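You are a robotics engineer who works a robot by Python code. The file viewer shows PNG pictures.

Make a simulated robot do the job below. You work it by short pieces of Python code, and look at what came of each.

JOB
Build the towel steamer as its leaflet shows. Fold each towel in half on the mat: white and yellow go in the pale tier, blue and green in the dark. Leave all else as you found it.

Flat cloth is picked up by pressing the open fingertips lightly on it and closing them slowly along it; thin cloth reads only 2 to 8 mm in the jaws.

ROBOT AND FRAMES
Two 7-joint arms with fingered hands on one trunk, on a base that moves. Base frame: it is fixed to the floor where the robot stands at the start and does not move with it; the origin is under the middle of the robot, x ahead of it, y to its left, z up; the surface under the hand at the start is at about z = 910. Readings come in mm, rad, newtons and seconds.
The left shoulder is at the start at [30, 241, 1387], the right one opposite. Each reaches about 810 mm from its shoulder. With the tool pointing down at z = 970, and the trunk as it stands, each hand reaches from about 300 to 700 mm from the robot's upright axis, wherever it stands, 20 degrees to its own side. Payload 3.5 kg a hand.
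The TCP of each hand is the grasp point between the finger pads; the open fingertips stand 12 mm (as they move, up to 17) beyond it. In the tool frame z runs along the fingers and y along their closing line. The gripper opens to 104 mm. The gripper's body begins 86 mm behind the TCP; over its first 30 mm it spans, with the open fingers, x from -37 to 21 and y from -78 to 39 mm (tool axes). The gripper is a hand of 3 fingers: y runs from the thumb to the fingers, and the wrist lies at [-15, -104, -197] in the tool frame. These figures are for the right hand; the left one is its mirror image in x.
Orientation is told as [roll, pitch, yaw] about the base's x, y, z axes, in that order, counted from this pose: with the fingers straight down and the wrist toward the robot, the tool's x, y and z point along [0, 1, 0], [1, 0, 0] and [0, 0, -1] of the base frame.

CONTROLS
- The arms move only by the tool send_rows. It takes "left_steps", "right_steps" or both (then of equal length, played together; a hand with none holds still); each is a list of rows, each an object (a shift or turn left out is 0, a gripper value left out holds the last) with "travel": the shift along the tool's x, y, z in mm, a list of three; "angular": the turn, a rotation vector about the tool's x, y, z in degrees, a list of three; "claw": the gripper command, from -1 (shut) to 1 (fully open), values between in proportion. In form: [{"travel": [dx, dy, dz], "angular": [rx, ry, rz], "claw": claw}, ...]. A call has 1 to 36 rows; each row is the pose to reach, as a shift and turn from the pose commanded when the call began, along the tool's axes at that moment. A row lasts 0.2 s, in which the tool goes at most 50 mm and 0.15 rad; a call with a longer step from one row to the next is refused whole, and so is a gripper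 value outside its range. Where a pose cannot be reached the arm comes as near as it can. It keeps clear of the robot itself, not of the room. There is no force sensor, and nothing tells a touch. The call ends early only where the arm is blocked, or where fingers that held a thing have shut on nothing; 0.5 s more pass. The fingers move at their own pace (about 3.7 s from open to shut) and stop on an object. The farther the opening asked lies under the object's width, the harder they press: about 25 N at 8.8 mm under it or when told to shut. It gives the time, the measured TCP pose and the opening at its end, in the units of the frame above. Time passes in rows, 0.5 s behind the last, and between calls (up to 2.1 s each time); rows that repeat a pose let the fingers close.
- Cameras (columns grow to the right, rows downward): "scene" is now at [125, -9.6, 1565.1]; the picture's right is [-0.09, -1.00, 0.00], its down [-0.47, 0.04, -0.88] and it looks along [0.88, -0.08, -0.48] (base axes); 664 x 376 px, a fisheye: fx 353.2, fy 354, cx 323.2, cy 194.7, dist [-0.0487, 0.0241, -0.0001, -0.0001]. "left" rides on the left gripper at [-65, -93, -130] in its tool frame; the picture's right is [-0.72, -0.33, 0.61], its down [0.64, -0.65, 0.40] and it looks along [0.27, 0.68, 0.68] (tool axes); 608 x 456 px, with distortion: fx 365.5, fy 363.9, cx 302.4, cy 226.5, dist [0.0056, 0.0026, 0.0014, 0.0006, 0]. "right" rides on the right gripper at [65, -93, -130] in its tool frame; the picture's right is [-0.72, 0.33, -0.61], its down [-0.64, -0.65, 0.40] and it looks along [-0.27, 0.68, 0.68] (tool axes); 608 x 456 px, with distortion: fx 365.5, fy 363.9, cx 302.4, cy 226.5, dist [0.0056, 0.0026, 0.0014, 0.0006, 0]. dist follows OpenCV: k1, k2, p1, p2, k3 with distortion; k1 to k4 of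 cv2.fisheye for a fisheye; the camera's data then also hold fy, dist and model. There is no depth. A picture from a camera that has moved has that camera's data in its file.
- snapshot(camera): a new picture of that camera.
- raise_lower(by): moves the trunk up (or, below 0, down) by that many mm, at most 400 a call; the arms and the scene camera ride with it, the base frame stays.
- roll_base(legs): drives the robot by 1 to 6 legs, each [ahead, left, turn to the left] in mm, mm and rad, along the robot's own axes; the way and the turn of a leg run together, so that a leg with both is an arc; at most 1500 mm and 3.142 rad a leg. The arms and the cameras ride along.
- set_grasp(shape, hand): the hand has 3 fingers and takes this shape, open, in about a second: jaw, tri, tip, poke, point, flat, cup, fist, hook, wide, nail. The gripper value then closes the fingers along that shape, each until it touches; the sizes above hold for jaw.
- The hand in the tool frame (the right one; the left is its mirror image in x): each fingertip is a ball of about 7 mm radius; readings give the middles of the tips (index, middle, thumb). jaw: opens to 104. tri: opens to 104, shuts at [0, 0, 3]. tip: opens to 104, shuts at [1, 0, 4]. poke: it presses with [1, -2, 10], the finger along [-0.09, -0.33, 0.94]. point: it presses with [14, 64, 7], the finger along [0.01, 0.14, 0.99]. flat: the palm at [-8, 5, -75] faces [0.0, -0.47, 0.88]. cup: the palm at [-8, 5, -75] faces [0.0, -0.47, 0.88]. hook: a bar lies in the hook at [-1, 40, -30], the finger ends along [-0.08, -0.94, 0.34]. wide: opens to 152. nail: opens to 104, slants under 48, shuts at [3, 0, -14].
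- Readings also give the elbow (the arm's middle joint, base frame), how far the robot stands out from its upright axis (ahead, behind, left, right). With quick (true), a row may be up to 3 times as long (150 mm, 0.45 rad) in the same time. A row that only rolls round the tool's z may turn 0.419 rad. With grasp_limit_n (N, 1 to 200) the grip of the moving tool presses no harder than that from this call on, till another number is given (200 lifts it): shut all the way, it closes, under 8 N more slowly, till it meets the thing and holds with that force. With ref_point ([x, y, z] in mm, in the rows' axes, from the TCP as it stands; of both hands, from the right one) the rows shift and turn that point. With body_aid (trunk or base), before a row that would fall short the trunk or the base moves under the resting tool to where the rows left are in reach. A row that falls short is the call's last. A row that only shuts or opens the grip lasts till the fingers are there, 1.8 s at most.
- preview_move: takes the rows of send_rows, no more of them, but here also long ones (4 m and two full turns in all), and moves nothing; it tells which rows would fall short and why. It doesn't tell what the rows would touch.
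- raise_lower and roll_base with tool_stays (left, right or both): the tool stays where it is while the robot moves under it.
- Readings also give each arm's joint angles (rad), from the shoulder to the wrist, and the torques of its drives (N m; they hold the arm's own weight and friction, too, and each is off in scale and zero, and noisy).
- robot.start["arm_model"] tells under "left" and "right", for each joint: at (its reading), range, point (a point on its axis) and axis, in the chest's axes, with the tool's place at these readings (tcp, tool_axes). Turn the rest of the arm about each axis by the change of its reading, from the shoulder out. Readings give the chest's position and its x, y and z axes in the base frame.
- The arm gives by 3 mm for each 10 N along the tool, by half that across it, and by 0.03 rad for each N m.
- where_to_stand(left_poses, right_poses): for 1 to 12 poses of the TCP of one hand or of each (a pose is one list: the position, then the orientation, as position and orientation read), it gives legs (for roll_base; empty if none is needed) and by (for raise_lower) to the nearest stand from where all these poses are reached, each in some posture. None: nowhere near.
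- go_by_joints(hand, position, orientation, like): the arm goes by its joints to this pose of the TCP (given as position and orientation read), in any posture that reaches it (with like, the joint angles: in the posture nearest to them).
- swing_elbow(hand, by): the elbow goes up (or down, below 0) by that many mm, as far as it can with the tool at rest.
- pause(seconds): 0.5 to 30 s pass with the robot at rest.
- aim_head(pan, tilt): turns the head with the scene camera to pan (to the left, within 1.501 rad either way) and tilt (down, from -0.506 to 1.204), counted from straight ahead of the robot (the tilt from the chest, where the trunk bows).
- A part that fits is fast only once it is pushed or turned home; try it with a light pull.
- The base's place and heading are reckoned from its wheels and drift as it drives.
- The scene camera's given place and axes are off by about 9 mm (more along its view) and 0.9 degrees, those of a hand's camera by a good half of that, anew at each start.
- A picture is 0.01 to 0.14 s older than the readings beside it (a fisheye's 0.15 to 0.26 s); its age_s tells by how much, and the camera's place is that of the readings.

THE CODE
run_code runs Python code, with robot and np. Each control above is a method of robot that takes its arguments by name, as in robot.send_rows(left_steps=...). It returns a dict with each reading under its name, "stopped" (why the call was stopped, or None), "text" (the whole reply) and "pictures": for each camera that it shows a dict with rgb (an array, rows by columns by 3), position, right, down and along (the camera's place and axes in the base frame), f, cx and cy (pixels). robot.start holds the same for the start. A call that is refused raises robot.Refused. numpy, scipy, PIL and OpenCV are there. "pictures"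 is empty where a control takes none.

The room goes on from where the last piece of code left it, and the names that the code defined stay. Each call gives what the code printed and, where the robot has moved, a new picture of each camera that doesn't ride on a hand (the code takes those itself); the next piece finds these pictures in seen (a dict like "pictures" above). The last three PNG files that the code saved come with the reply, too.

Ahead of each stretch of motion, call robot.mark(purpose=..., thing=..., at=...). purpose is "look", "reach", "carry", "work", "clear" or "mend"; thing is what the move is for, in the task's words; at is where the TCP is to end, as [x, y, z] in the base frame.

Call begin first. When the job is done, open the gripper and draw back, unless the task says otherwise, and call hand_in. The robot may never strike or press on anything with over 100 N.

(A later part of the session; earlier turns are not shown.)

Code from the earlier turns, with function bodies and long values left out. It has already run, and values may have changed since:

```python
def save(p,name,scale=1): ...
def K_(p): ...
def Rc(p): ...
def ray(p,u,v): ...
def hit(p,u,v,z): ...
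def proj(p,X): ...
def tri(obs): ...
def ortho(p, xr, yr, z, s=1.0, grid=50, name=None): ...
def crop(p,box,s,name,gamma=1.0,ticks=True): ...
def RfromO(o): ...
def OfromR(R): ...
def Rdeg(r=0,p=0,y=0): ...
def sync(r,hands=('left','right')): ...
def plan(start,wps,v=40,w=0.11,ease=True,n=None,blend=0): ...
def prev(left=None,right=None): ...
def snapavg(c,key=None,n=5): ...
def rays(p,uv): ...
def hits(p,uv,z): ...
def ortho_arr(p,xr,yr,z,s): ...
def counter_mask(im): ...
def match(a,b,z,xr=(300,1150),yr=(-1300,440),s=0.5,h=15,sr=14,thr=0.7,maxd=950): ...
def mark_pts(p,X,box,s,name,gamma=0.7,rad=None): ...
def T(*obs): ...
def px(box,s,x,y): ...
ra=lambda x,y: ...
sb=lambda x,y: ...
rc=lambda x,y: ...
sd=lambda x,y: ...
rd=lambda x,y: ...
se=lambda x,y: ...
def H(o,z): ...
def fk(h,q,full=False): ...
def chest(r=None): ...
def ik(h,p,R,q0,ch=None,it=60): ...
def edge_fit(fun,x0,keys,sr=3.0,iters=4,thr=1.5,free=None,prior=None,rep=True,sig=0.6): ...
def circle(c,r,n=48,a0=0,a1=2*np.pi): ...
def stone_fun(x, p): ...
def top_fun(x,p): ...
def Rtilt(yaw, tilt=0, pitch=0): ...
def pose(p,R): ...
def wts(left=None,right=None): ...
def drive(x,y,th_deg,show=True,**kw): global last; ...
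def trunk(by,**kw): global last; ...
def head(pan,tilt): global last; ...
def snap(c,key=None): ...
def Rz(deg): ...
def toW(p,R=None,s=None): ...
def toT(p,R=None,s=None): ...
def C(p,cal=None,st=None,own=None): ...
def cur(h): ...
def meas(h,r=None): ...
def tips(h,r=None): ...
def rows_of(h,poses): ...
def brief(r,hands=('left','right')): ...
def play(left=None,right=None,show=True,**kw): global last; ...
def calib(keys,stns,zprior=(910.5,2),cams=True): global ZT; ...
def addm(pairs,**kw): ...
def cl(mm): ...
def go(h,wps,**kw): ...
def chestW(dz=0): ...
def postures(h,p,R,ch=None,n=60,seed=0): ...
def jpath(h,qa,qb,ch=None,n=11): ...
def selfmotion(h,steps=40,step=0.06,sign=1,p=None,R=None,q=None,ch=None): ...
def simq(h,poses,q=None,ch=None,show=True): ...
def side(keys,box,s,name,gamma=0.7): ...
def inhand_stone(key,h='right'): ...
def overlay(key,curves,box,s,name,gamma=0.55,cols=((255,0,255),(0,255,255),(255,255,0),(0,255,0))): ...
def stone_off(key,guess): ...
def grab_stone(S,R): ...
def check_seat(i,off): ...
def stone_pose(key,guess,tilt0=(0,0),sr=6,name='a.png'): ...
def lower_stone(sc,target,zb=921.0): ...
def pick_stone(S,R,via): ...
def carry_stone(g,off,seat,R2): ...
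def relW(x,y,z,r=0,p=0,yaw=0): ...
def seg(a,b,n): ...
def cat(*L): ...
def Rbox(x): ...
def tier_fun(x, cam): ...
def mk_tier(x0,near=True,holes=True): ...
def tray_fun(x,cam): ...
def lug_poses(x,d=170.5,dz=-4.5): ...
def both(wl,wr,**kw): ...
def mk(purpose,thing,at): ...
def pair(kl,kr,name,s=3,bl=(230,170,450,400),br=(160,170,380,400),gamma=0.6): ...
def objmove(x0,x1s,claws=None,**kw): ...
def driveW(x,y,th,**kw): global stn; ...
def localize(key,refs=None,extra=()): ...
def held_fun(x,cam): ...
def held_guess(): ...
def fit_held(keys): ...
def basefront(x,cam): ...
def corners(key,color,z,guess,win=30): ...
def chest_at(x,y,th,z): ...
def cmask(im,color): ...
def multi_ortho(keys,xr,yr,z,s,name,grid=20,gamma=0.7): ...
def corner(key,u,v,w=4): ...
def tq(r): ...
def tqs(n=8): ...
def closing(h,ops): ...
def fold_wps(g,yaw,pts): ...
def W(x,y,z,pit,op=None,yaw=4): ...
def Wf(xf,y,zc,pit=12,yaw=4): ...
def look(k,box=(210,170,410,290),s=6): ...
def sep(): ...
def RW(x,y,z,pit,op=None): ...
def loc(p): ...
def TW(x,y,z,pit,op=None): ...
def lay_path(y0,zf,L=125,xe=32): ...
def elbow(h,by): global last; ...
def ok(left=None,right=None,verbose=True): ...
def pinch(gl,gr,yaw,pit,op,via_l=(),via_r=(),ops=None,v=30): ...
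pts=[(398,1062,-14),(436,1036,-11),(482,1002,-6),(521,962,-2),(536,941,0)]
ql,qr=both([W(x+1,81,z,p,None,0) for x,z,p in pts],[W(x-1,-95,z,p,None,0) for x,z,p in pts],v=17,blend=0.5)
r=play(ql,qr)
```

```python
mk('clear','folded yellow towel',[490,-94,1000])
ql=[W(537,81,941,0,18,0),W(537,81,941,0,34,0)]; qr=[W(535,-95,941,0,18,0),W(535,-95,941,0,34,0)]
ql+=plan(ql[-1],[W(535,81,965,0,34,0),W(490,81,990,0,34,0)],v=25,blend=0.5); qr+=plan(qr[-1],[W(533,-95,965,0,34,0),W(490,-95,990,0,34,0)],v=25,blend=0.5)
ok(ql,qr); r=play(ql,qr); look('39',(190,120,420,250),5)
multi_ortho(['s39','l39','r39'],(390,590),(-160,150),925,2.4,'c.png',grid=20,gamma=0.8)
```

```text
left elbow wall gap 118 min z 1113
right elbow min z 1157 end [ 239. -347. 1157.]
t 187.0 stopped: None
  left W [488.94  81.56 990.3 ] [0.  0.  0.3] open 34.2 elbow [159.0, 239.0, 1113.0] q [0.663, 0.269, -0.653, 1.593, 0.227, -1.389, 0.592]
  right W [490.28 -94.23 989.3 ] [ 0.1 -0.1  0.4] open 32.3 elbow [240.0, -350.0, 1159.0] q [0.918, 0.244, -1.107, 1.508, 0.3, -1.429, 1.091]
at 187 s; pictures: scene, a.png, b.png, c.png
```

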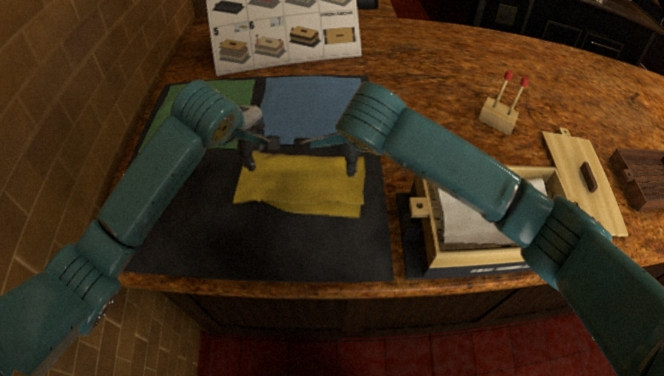

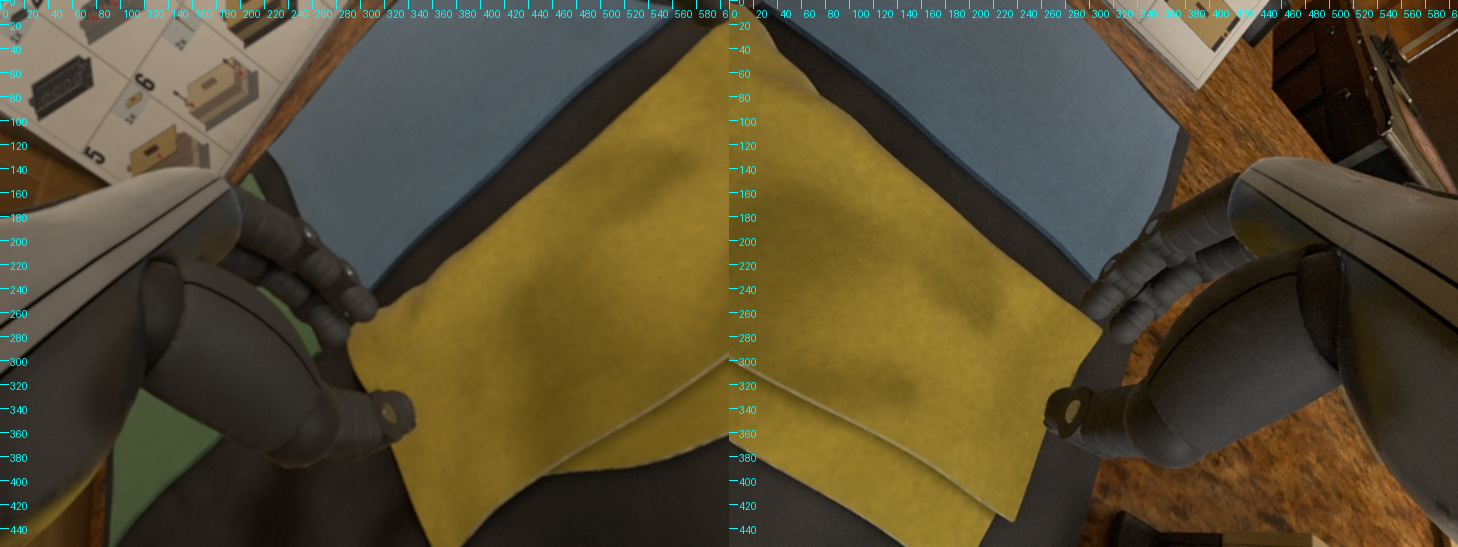

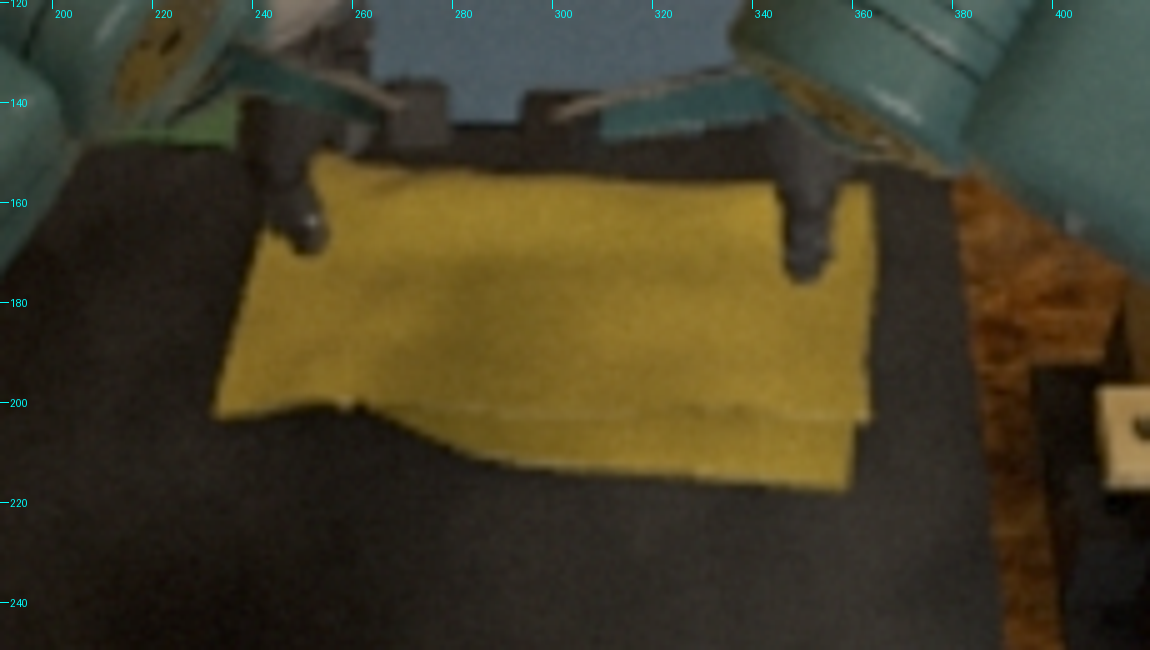

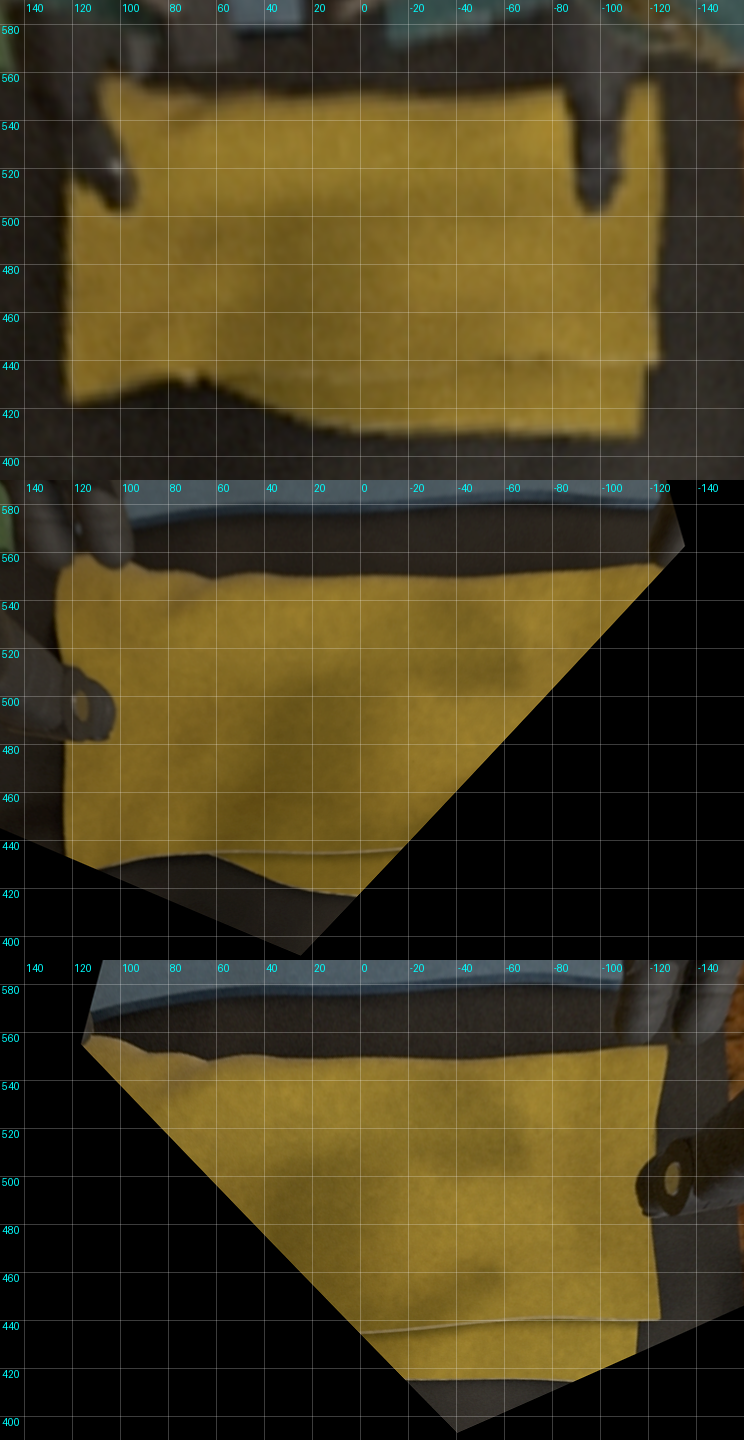

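```python
mk('mend','yellow towel, top layer',[470,-92,936])
def Wg(xf,y,zc,pit=8,yaw=0,op=34):
    R=Rdeg(0,pit,yaw); return (np.array([xf,y,zc])-R@[0,op/2+7,3.7],R,cl(op))
ql,qr=both([Wg(505,78,945),Wg(505,78,930)],[Wg(505,-92,945),Wg(505,-92,930)],v=20,blend=0.3)
ql+=plan(ql[-1],[Wg(493,78,930)],n=4); qr+=plan(qr[-1],[Wg(481,-92,930)],n=4)
ql+=plan(ql[-1],[Wg(493,78,950),Wg(535,78,965)],v=25,blend=0.4); qr+=plan(qr[-1],[Wg(481,-92,950),Wg(535,-92,965)],v=25,blend=0.4)
ok(ql,qr); r=play(ql,qr); look('40',(190,120,420,250),5)
multi_ortho(['s40','l40','r40'],(390,590),(-160,150),925,2.4,'c.png',grid=20,gamma=0.8)
```

```text
left elbow wall gap 118 min z 1108
right elbow min z 1143 end [ 254. -320. 1174.]
t 190.4 stopped: None
  left W [511.06  78.62 971.9 ] [0.  8.  0.1] open 34.6 elbow [190.0, 213.0, 1134.0] q [0.785, 0.175, -0.641, 1.304, 0.309, -1.384, 0.499]
  right W [512.06 -90.18 971.8 ] [0.1 8.  0.4] open 35.8 elbow [253.0, -320.0, 1173.0] q [0.983, 0.147, -1.065, 1.222, 0.442, -1.367, 0.955]
at 190 s; pictures: scene, a.png, b.png, c.png
```

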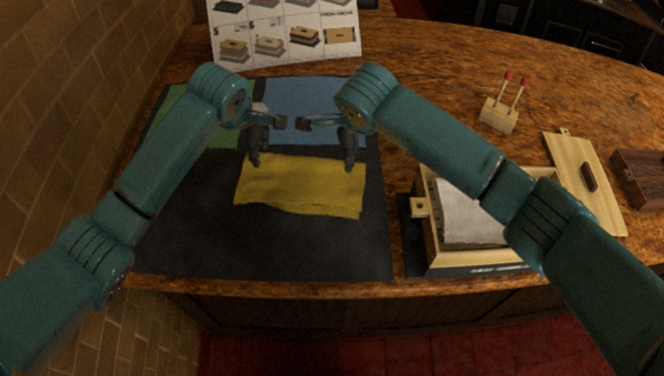

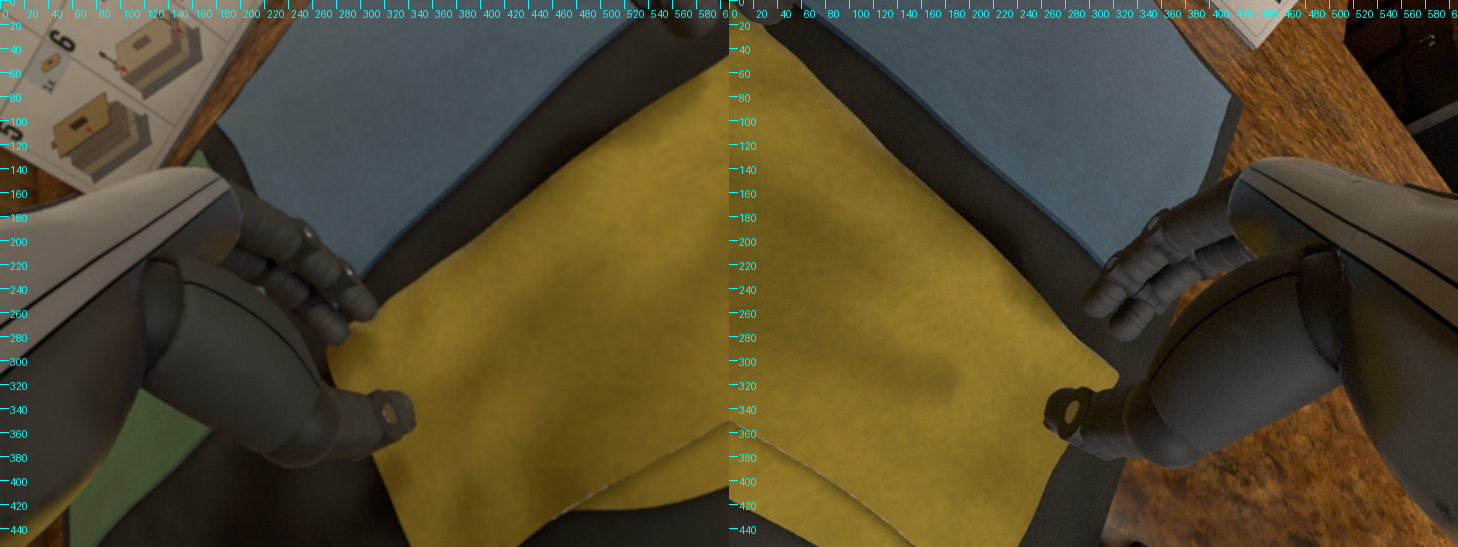

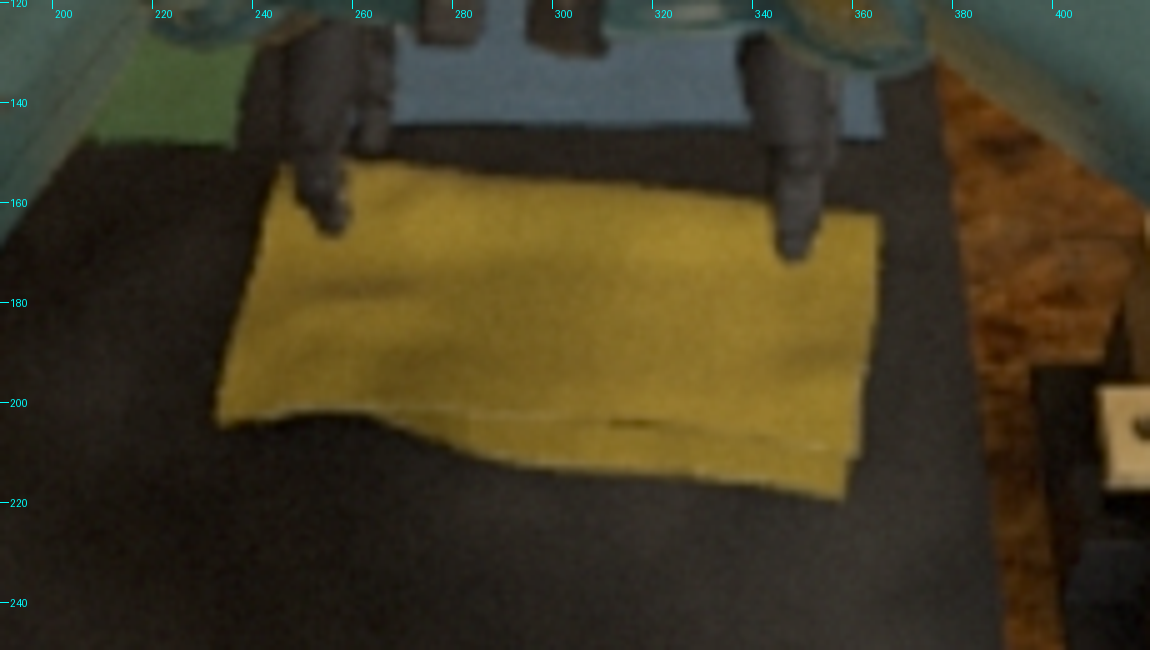

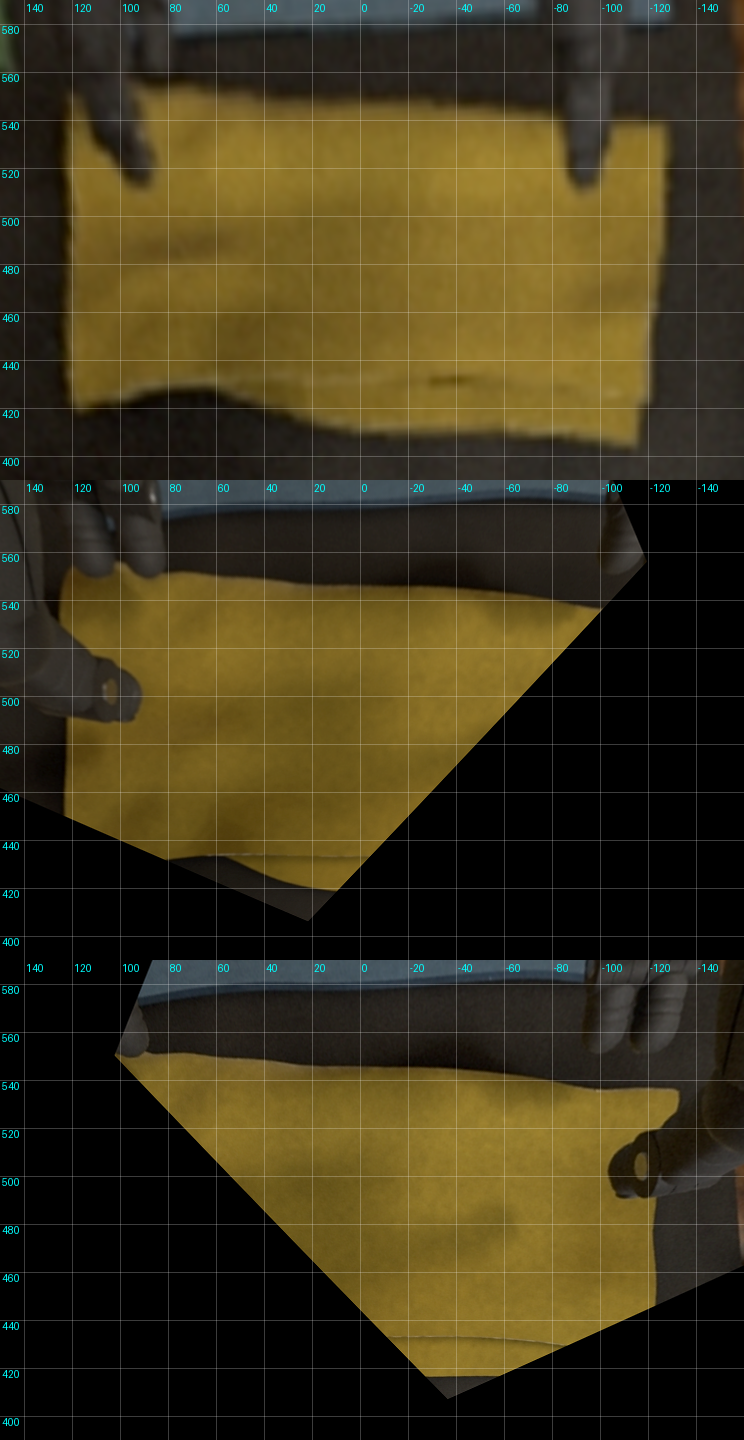

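```python
mk('reach','yellow towel crease',[519.5,-92,929])
r=pinch([533.5,80,929],[519.5,-92,929],-3,6.5,34,ops=[28,22,14,0,0],v=18)
mk('mend','fold yellow towel',[360,-94,1075])
ql,qr=both([W(520,80,965,0,None,-2),W(430,78,1050,-10,None,2),W(355,76,1075,-14,None,3)],[W(510,-93,965,0,None,-2),W(435,-96,1050,-10,None,2),W(364,-98,1075,-14,None,3)],v=22,blend=0.6)
ok(ql,qr); r=play(ql,qr); print(r['left_fingertips'],r['right_fingertips']); look('41',(190,140,420,270),5)
```

```text
left elbow wall gap 145 min z 1136
right elbow min z 1162 end [ 246. -305. 1162.]
t 194.1 stopped: None
  left W [532.85  80.17 929.7 ] [ 0.1  6.7 -3.1] open 13.4 elbow [195.0, 201.0, 1138.0] q [0.805, 0.133, -0.654, 1.077, 0.319, -1.169, 0.403]
  right W [519.86 -90.63 929.2 ] [ 0.2  6.5 -2.5] open 13.4 elbow [244.0, -306.0, 1161.0] q [0.939, 0.099, -1.082, 1.084, 0.36, -1.244, 1.007]
  tq [14.5, -0.54, 2.87, 4.07, -0.26, 0.31, -0.08] [11.16, -2.78, 2.05, 3.98, -0.05, -0.02, -0.01]
[[-5.5, 11.4, 2.7], [11.7, 12.5, 2.8], [-1.9, -7.3, 0.3]] [[5.7, 12.0, 2.9], [-10.8, 11.5, 3.0], [0.6, -4.9, 0.1]]
left elbow wall gap 78 min z 1079
right elbow min z 1141 end [ 219. -382. 1141.]
t 197.1 stopped: None
  left W [ 354.37   76.41 1074.8 ] [ -0.2 -13.8   2.9] open 10.2 elbow [80.0, 273.0, 1079.0] q [0.377, 0.403, -0.695, 2.389, -0.073, -1.71, 0.766]
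  right W [ 364.    -97.43 1074.8 ] [  0.3 -13.7   2.9] open 8.6 elbow [218.0, -384.0, 1142.0] q [0.831, 0.358, -1.223, 2.232, 0.024, -1.869, 1.265]
[[-7.2, 9.8, 2.8], [11.0, 11.0, 3.5], [-1.7, -5.3, 0.5]] [[7.8, 10.8, 2.5], [-10.7, 9.1, 3.3], [2.3, -4.9, 0.7]]
at 199 s; pictures: scene, a.png, b.png
```

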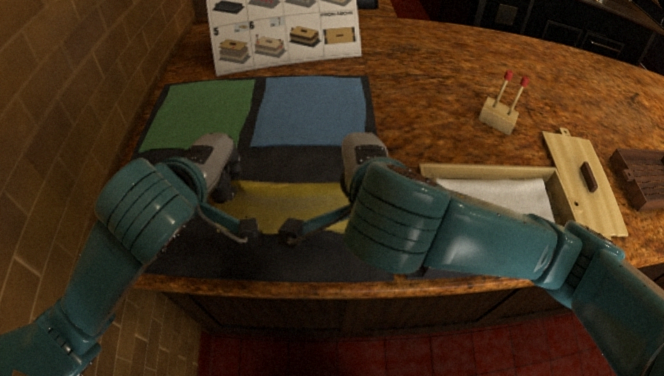

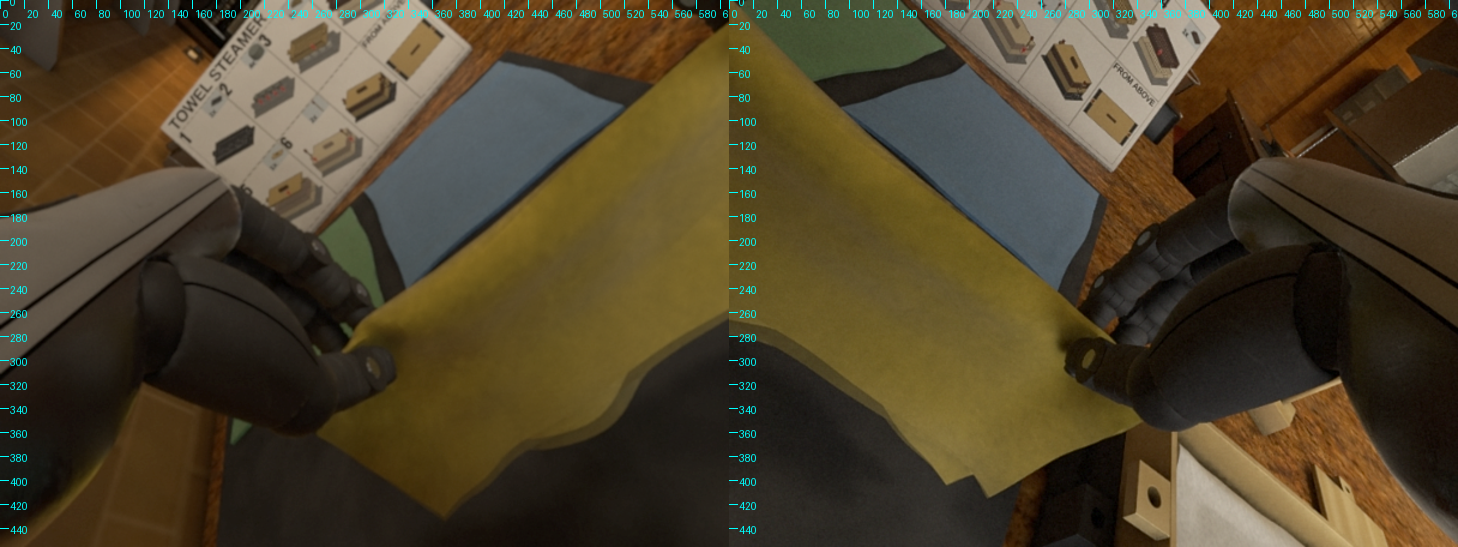

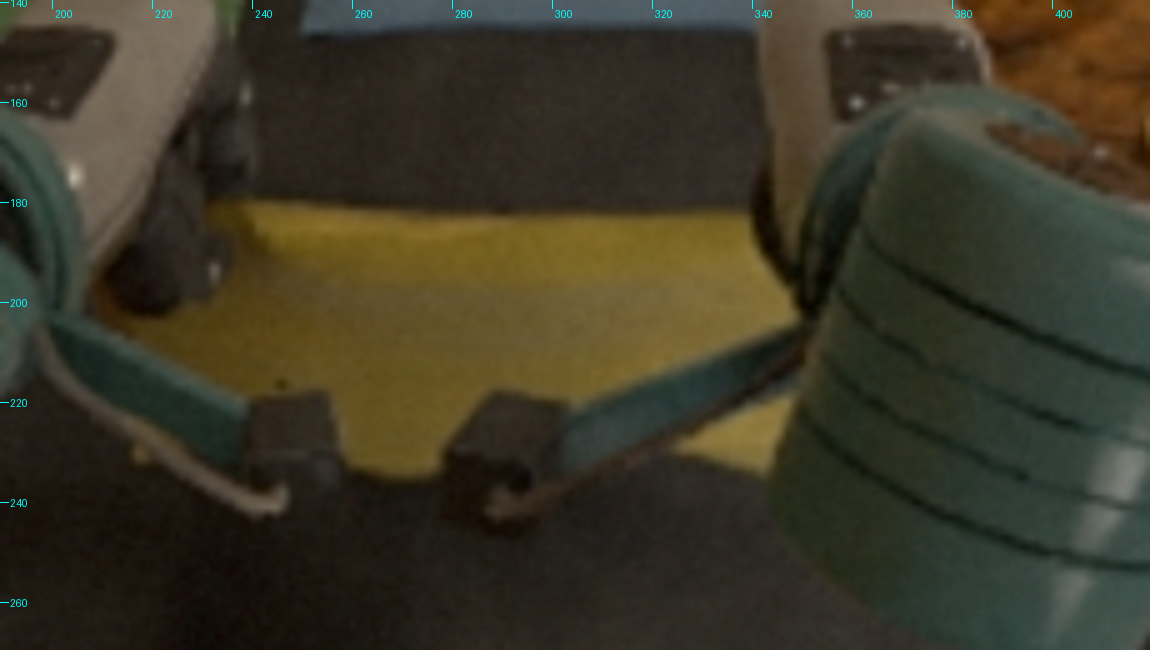

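```python
def mat_lay(xs,yc,yaw,d,xe,rel=True):
    Q=Rz(yaw); o=np.array([xs,yc,0.]); L=xe-xs
    pts=[(3,1056,-13),(0.28*L,1026,-10),(0.58*L,996,-6),(L-16,960,-1),(L,941,0)]
    f=lambda s:[(o+Q@[x,s*d,z],Rdeg(0,p,yaw)) for x,z,p in pts]
    ql,qr=both(f(1),f(-1),v=18,blend=0.5)
    if rel:
        for q in (ql,qr):
            p,R,c=q[-1]; q+=[(p,R,c),(p,R,cl(18)),(p,R,cl(34)),(p,R,cl(34))]
            q+=plan(q[-1],[(p+[0,0,22],R),(p+Q@[-14,0,38],Rdeg(0,6.5,yaw))],v=18,blend=0.4)
    return ql,qr
mk('work','fold yellow towel',[515,-92,941])
ql,qr=mat_lay(359,-10.5,3,87,510); ok(ql,qr); r=play(ql,qr); look('42',(190,120,420,250),5)
multi_ortho(['s42','l42','r42'],(370,570),(-160,150),925,2.4,'c.png',grid=20,gamma=0.8)
```

```text
left elbow wall gap 75 min z 1077
right elbow min z 1138 end [ 253. -334. 1173.]
t 205.3 stopped: None
  left W [490.82  84.27 979.1 ] [-0.3  6.5  3. ] open 32.6 elbow [172.0, 225.0, 1121.0] q [0.71, 0.216, -0.627, 1.466, 0.264, -1.447, 0.574]
  right W [500.75 -89.06 978.5 ] [0.2 6.5 3.2] open 31.4 elbow [252.0, -335.0, 1175.0] q [0.988, 0.199, -1.117, 1.328, 0.464, -1.367, 0.981]
at 205 s; pictures: scene, a.png, b.png, c.png
```

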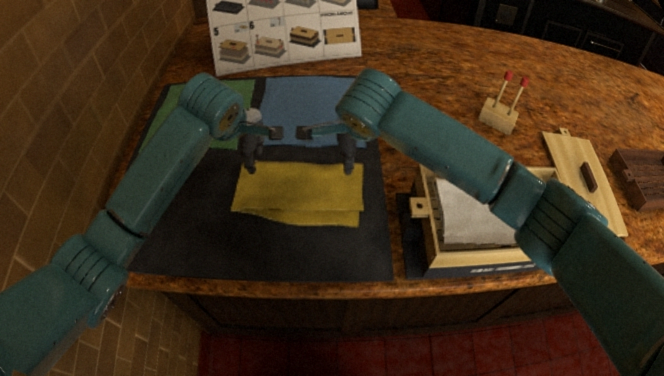

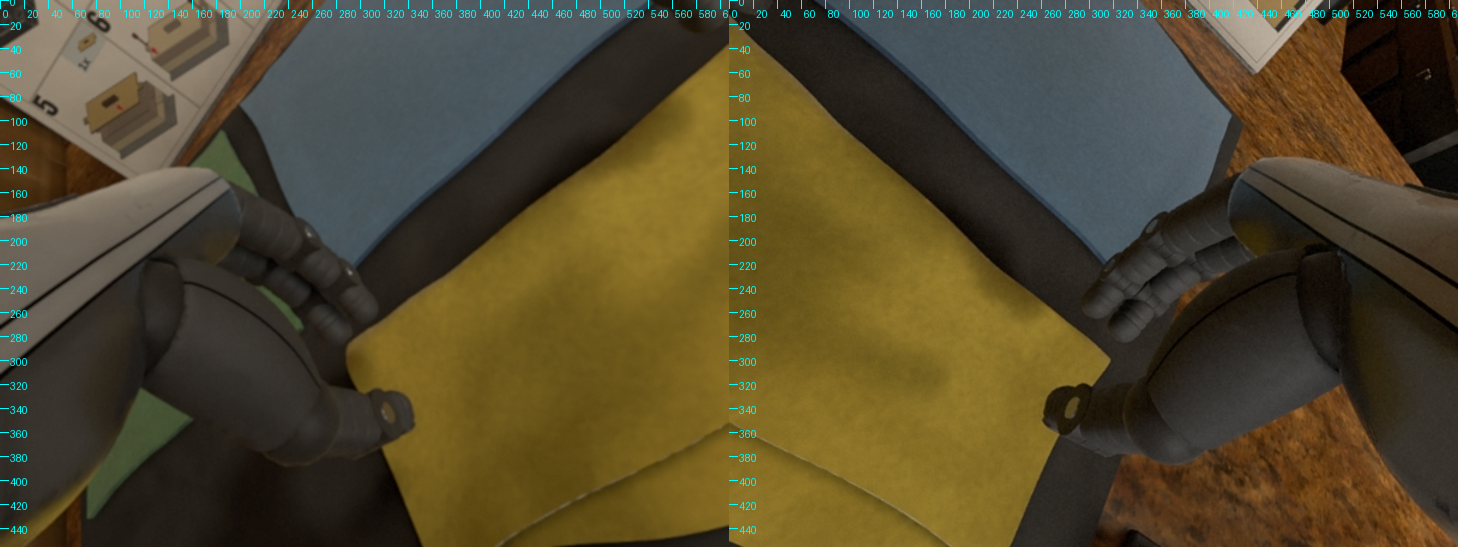

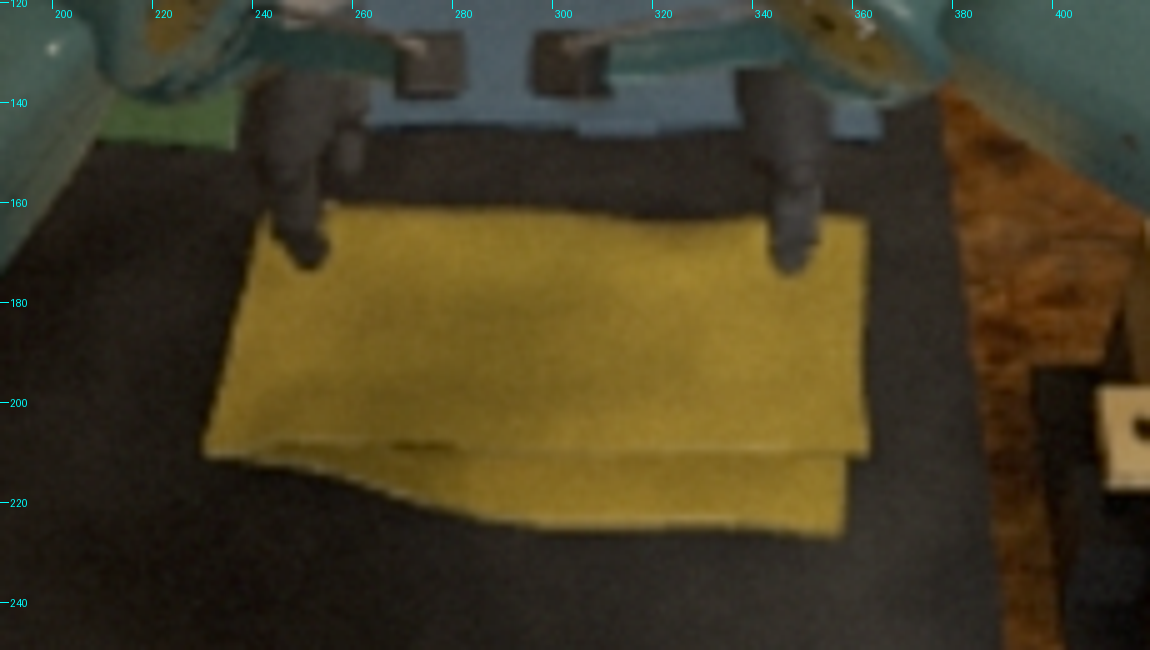

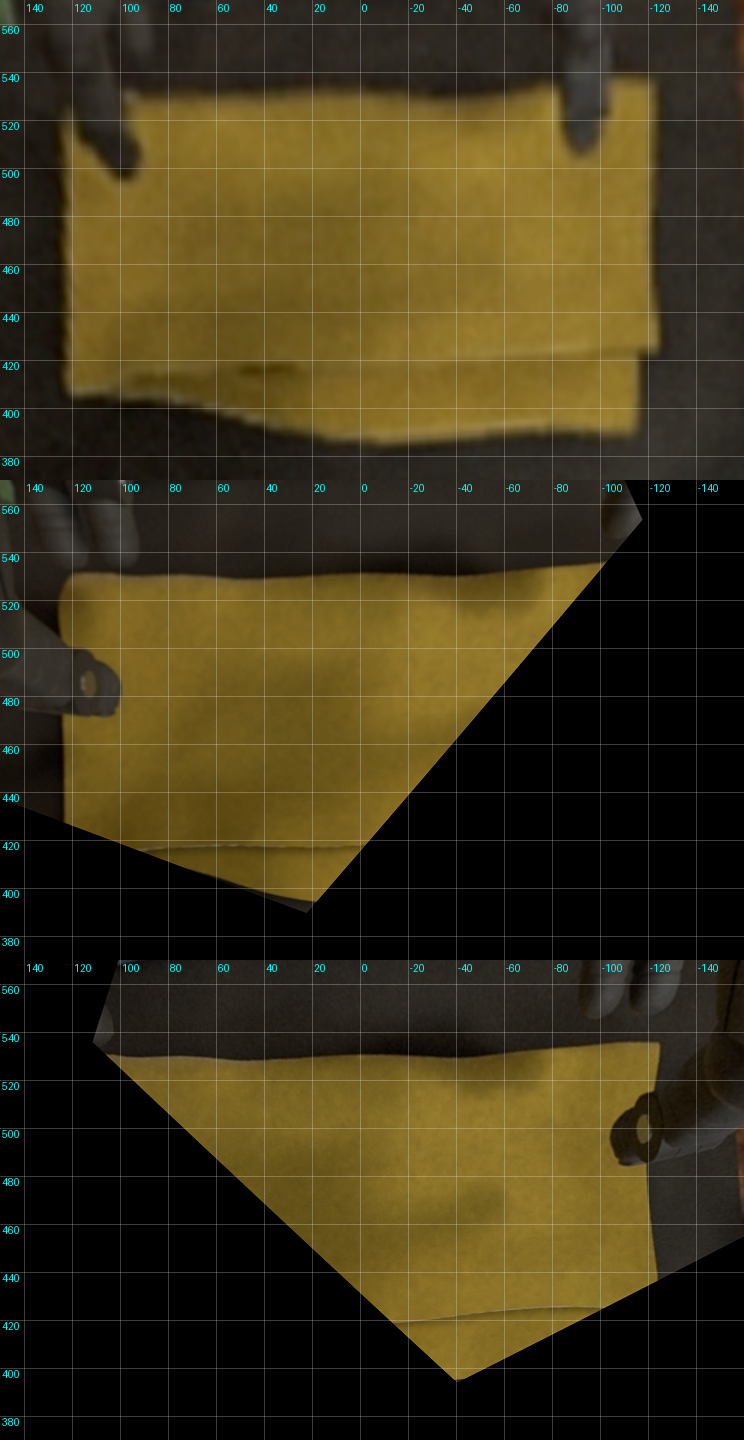

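```python
mk('work','fold yellow towel, edges level',[392,-92,936])
ql,qr=both([Wg(438,72,950),Wg(436,72,930.3)],[Wg(446,-98,950),Wg(444,-98,930.3)],v=22,blend=0.3)
ql+=plan(ql[-1],[Wg(424,72,930.3)],n=5); qr+=plan(qr[-1],[Wg(409,-98,930.0)],n=5)
ql+=plan(ql[-1],[Wg(424,72,950),Wg(505,80,970)],v=28,blend=0.4); qr+=plan(qr[-1],[Wg(409,-98,950),Wg(500,-93,970)],v=28,blend=0.4)
ok(ql,qr); r=play(ql,qr); look('43',(190,120,420,250),5)
multi_ortho(['s43','l43','r43'],(370,570),(-160,150),925,2.4,'c.png',grid=20,gamma=0.8)
```

```text
left elbow wall gap 104 min z 1083
right elbow min z 1128 end [ 247. -341. 1167.]
t 209.6 stopped: None
  left W [481.15  80.61 976.5 ] [ 0.1  8.  -0.1] open 33.3 elbow [170.0, 228.0, 1121.0] q [0.707, 0.229, -0.642, 1.482, 0.302, -1.459, 0.538]
  right W [476.67 -91.73 976.8 ] [0.3 8.2 0.2] open 33.0 elbow [245.0, -342.0, 1166.0] q [0.948, 0.22, -1.11, 1.424, 0.445, -1.456, 1.058]
at 210 s; pictures: scene, a.png, b.png, c.png
```

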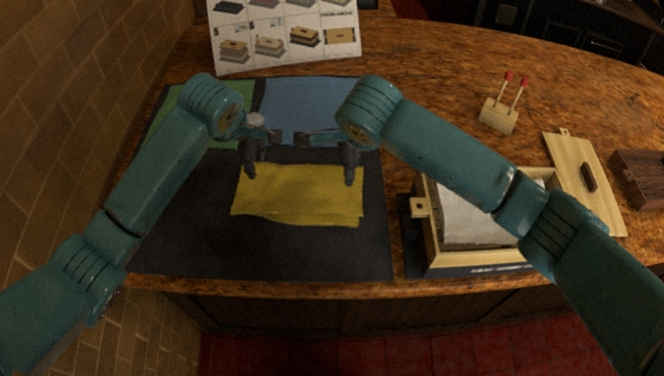

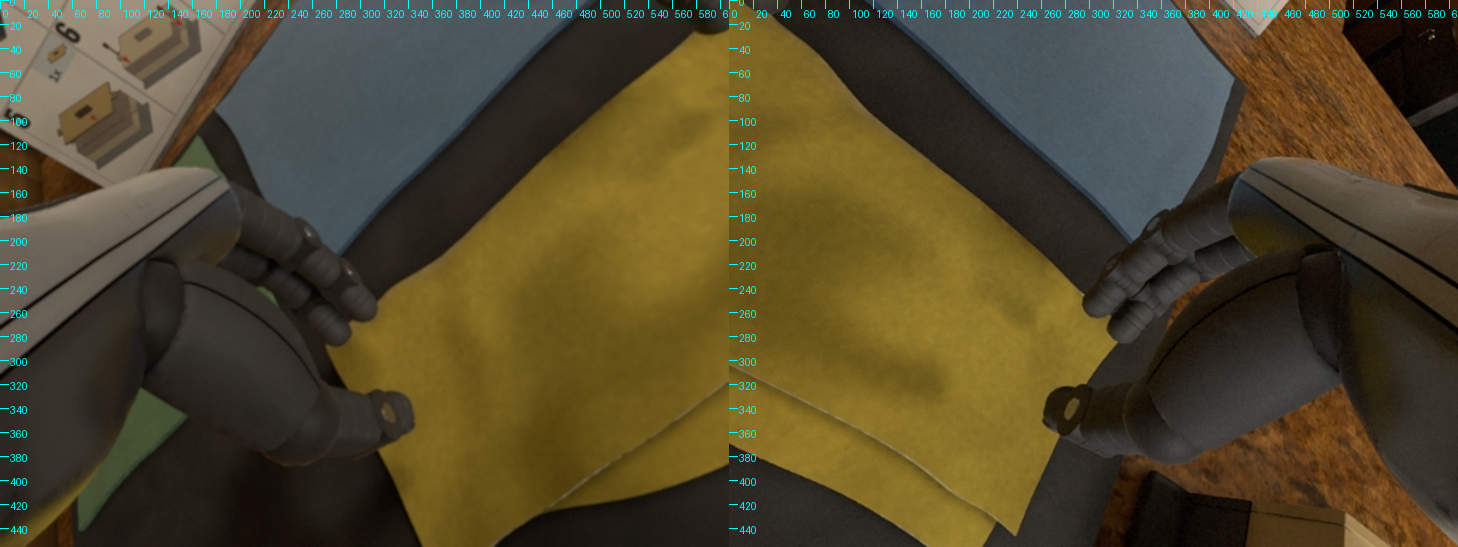

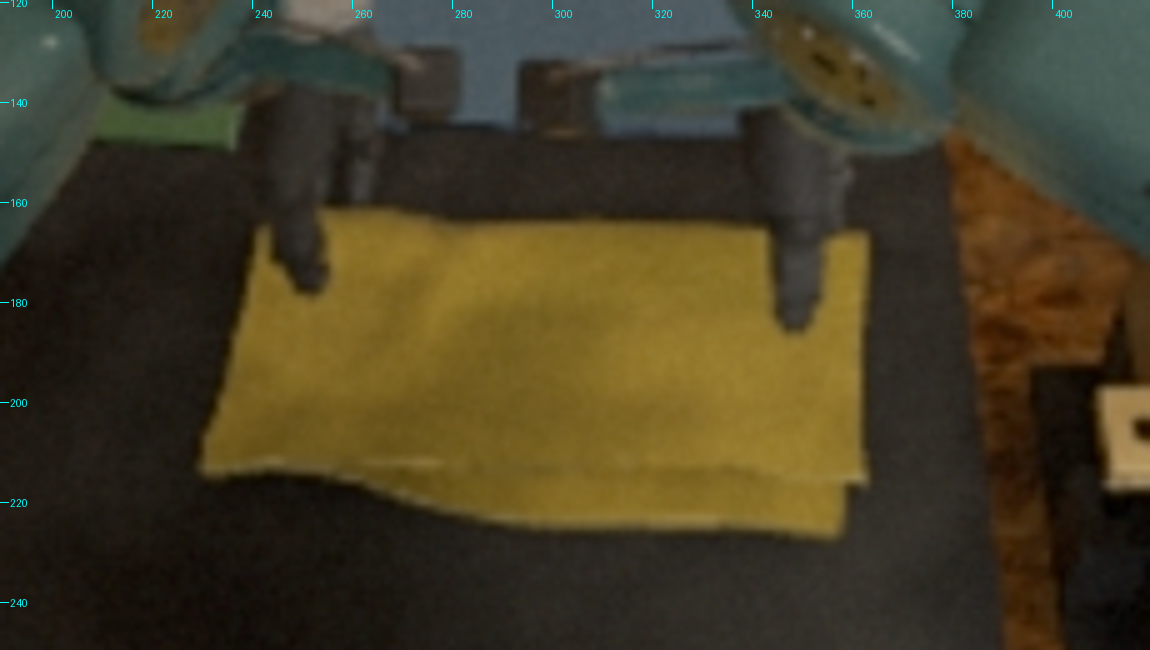

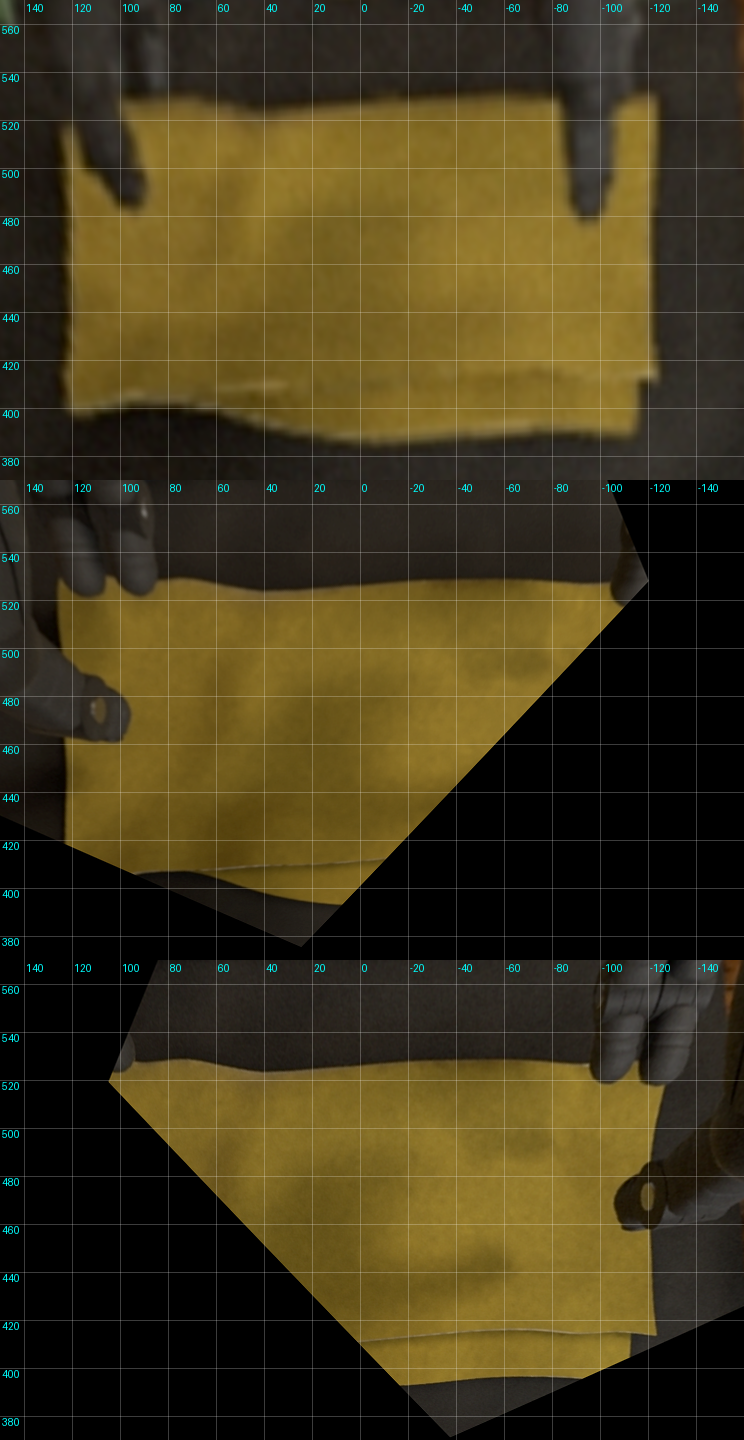

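```python
import inspect
look('44')
multi_ortho(['l44','r44','s44'],(360,580),(-150,150),922,3,'c.png')
print(cur('left')[0],cur('right')[0])
```

```text
[481.75  80.   977.  ] [476.75 -93.   977.  ]
at 210 s; pictures: a.png, b.png, c.png
```

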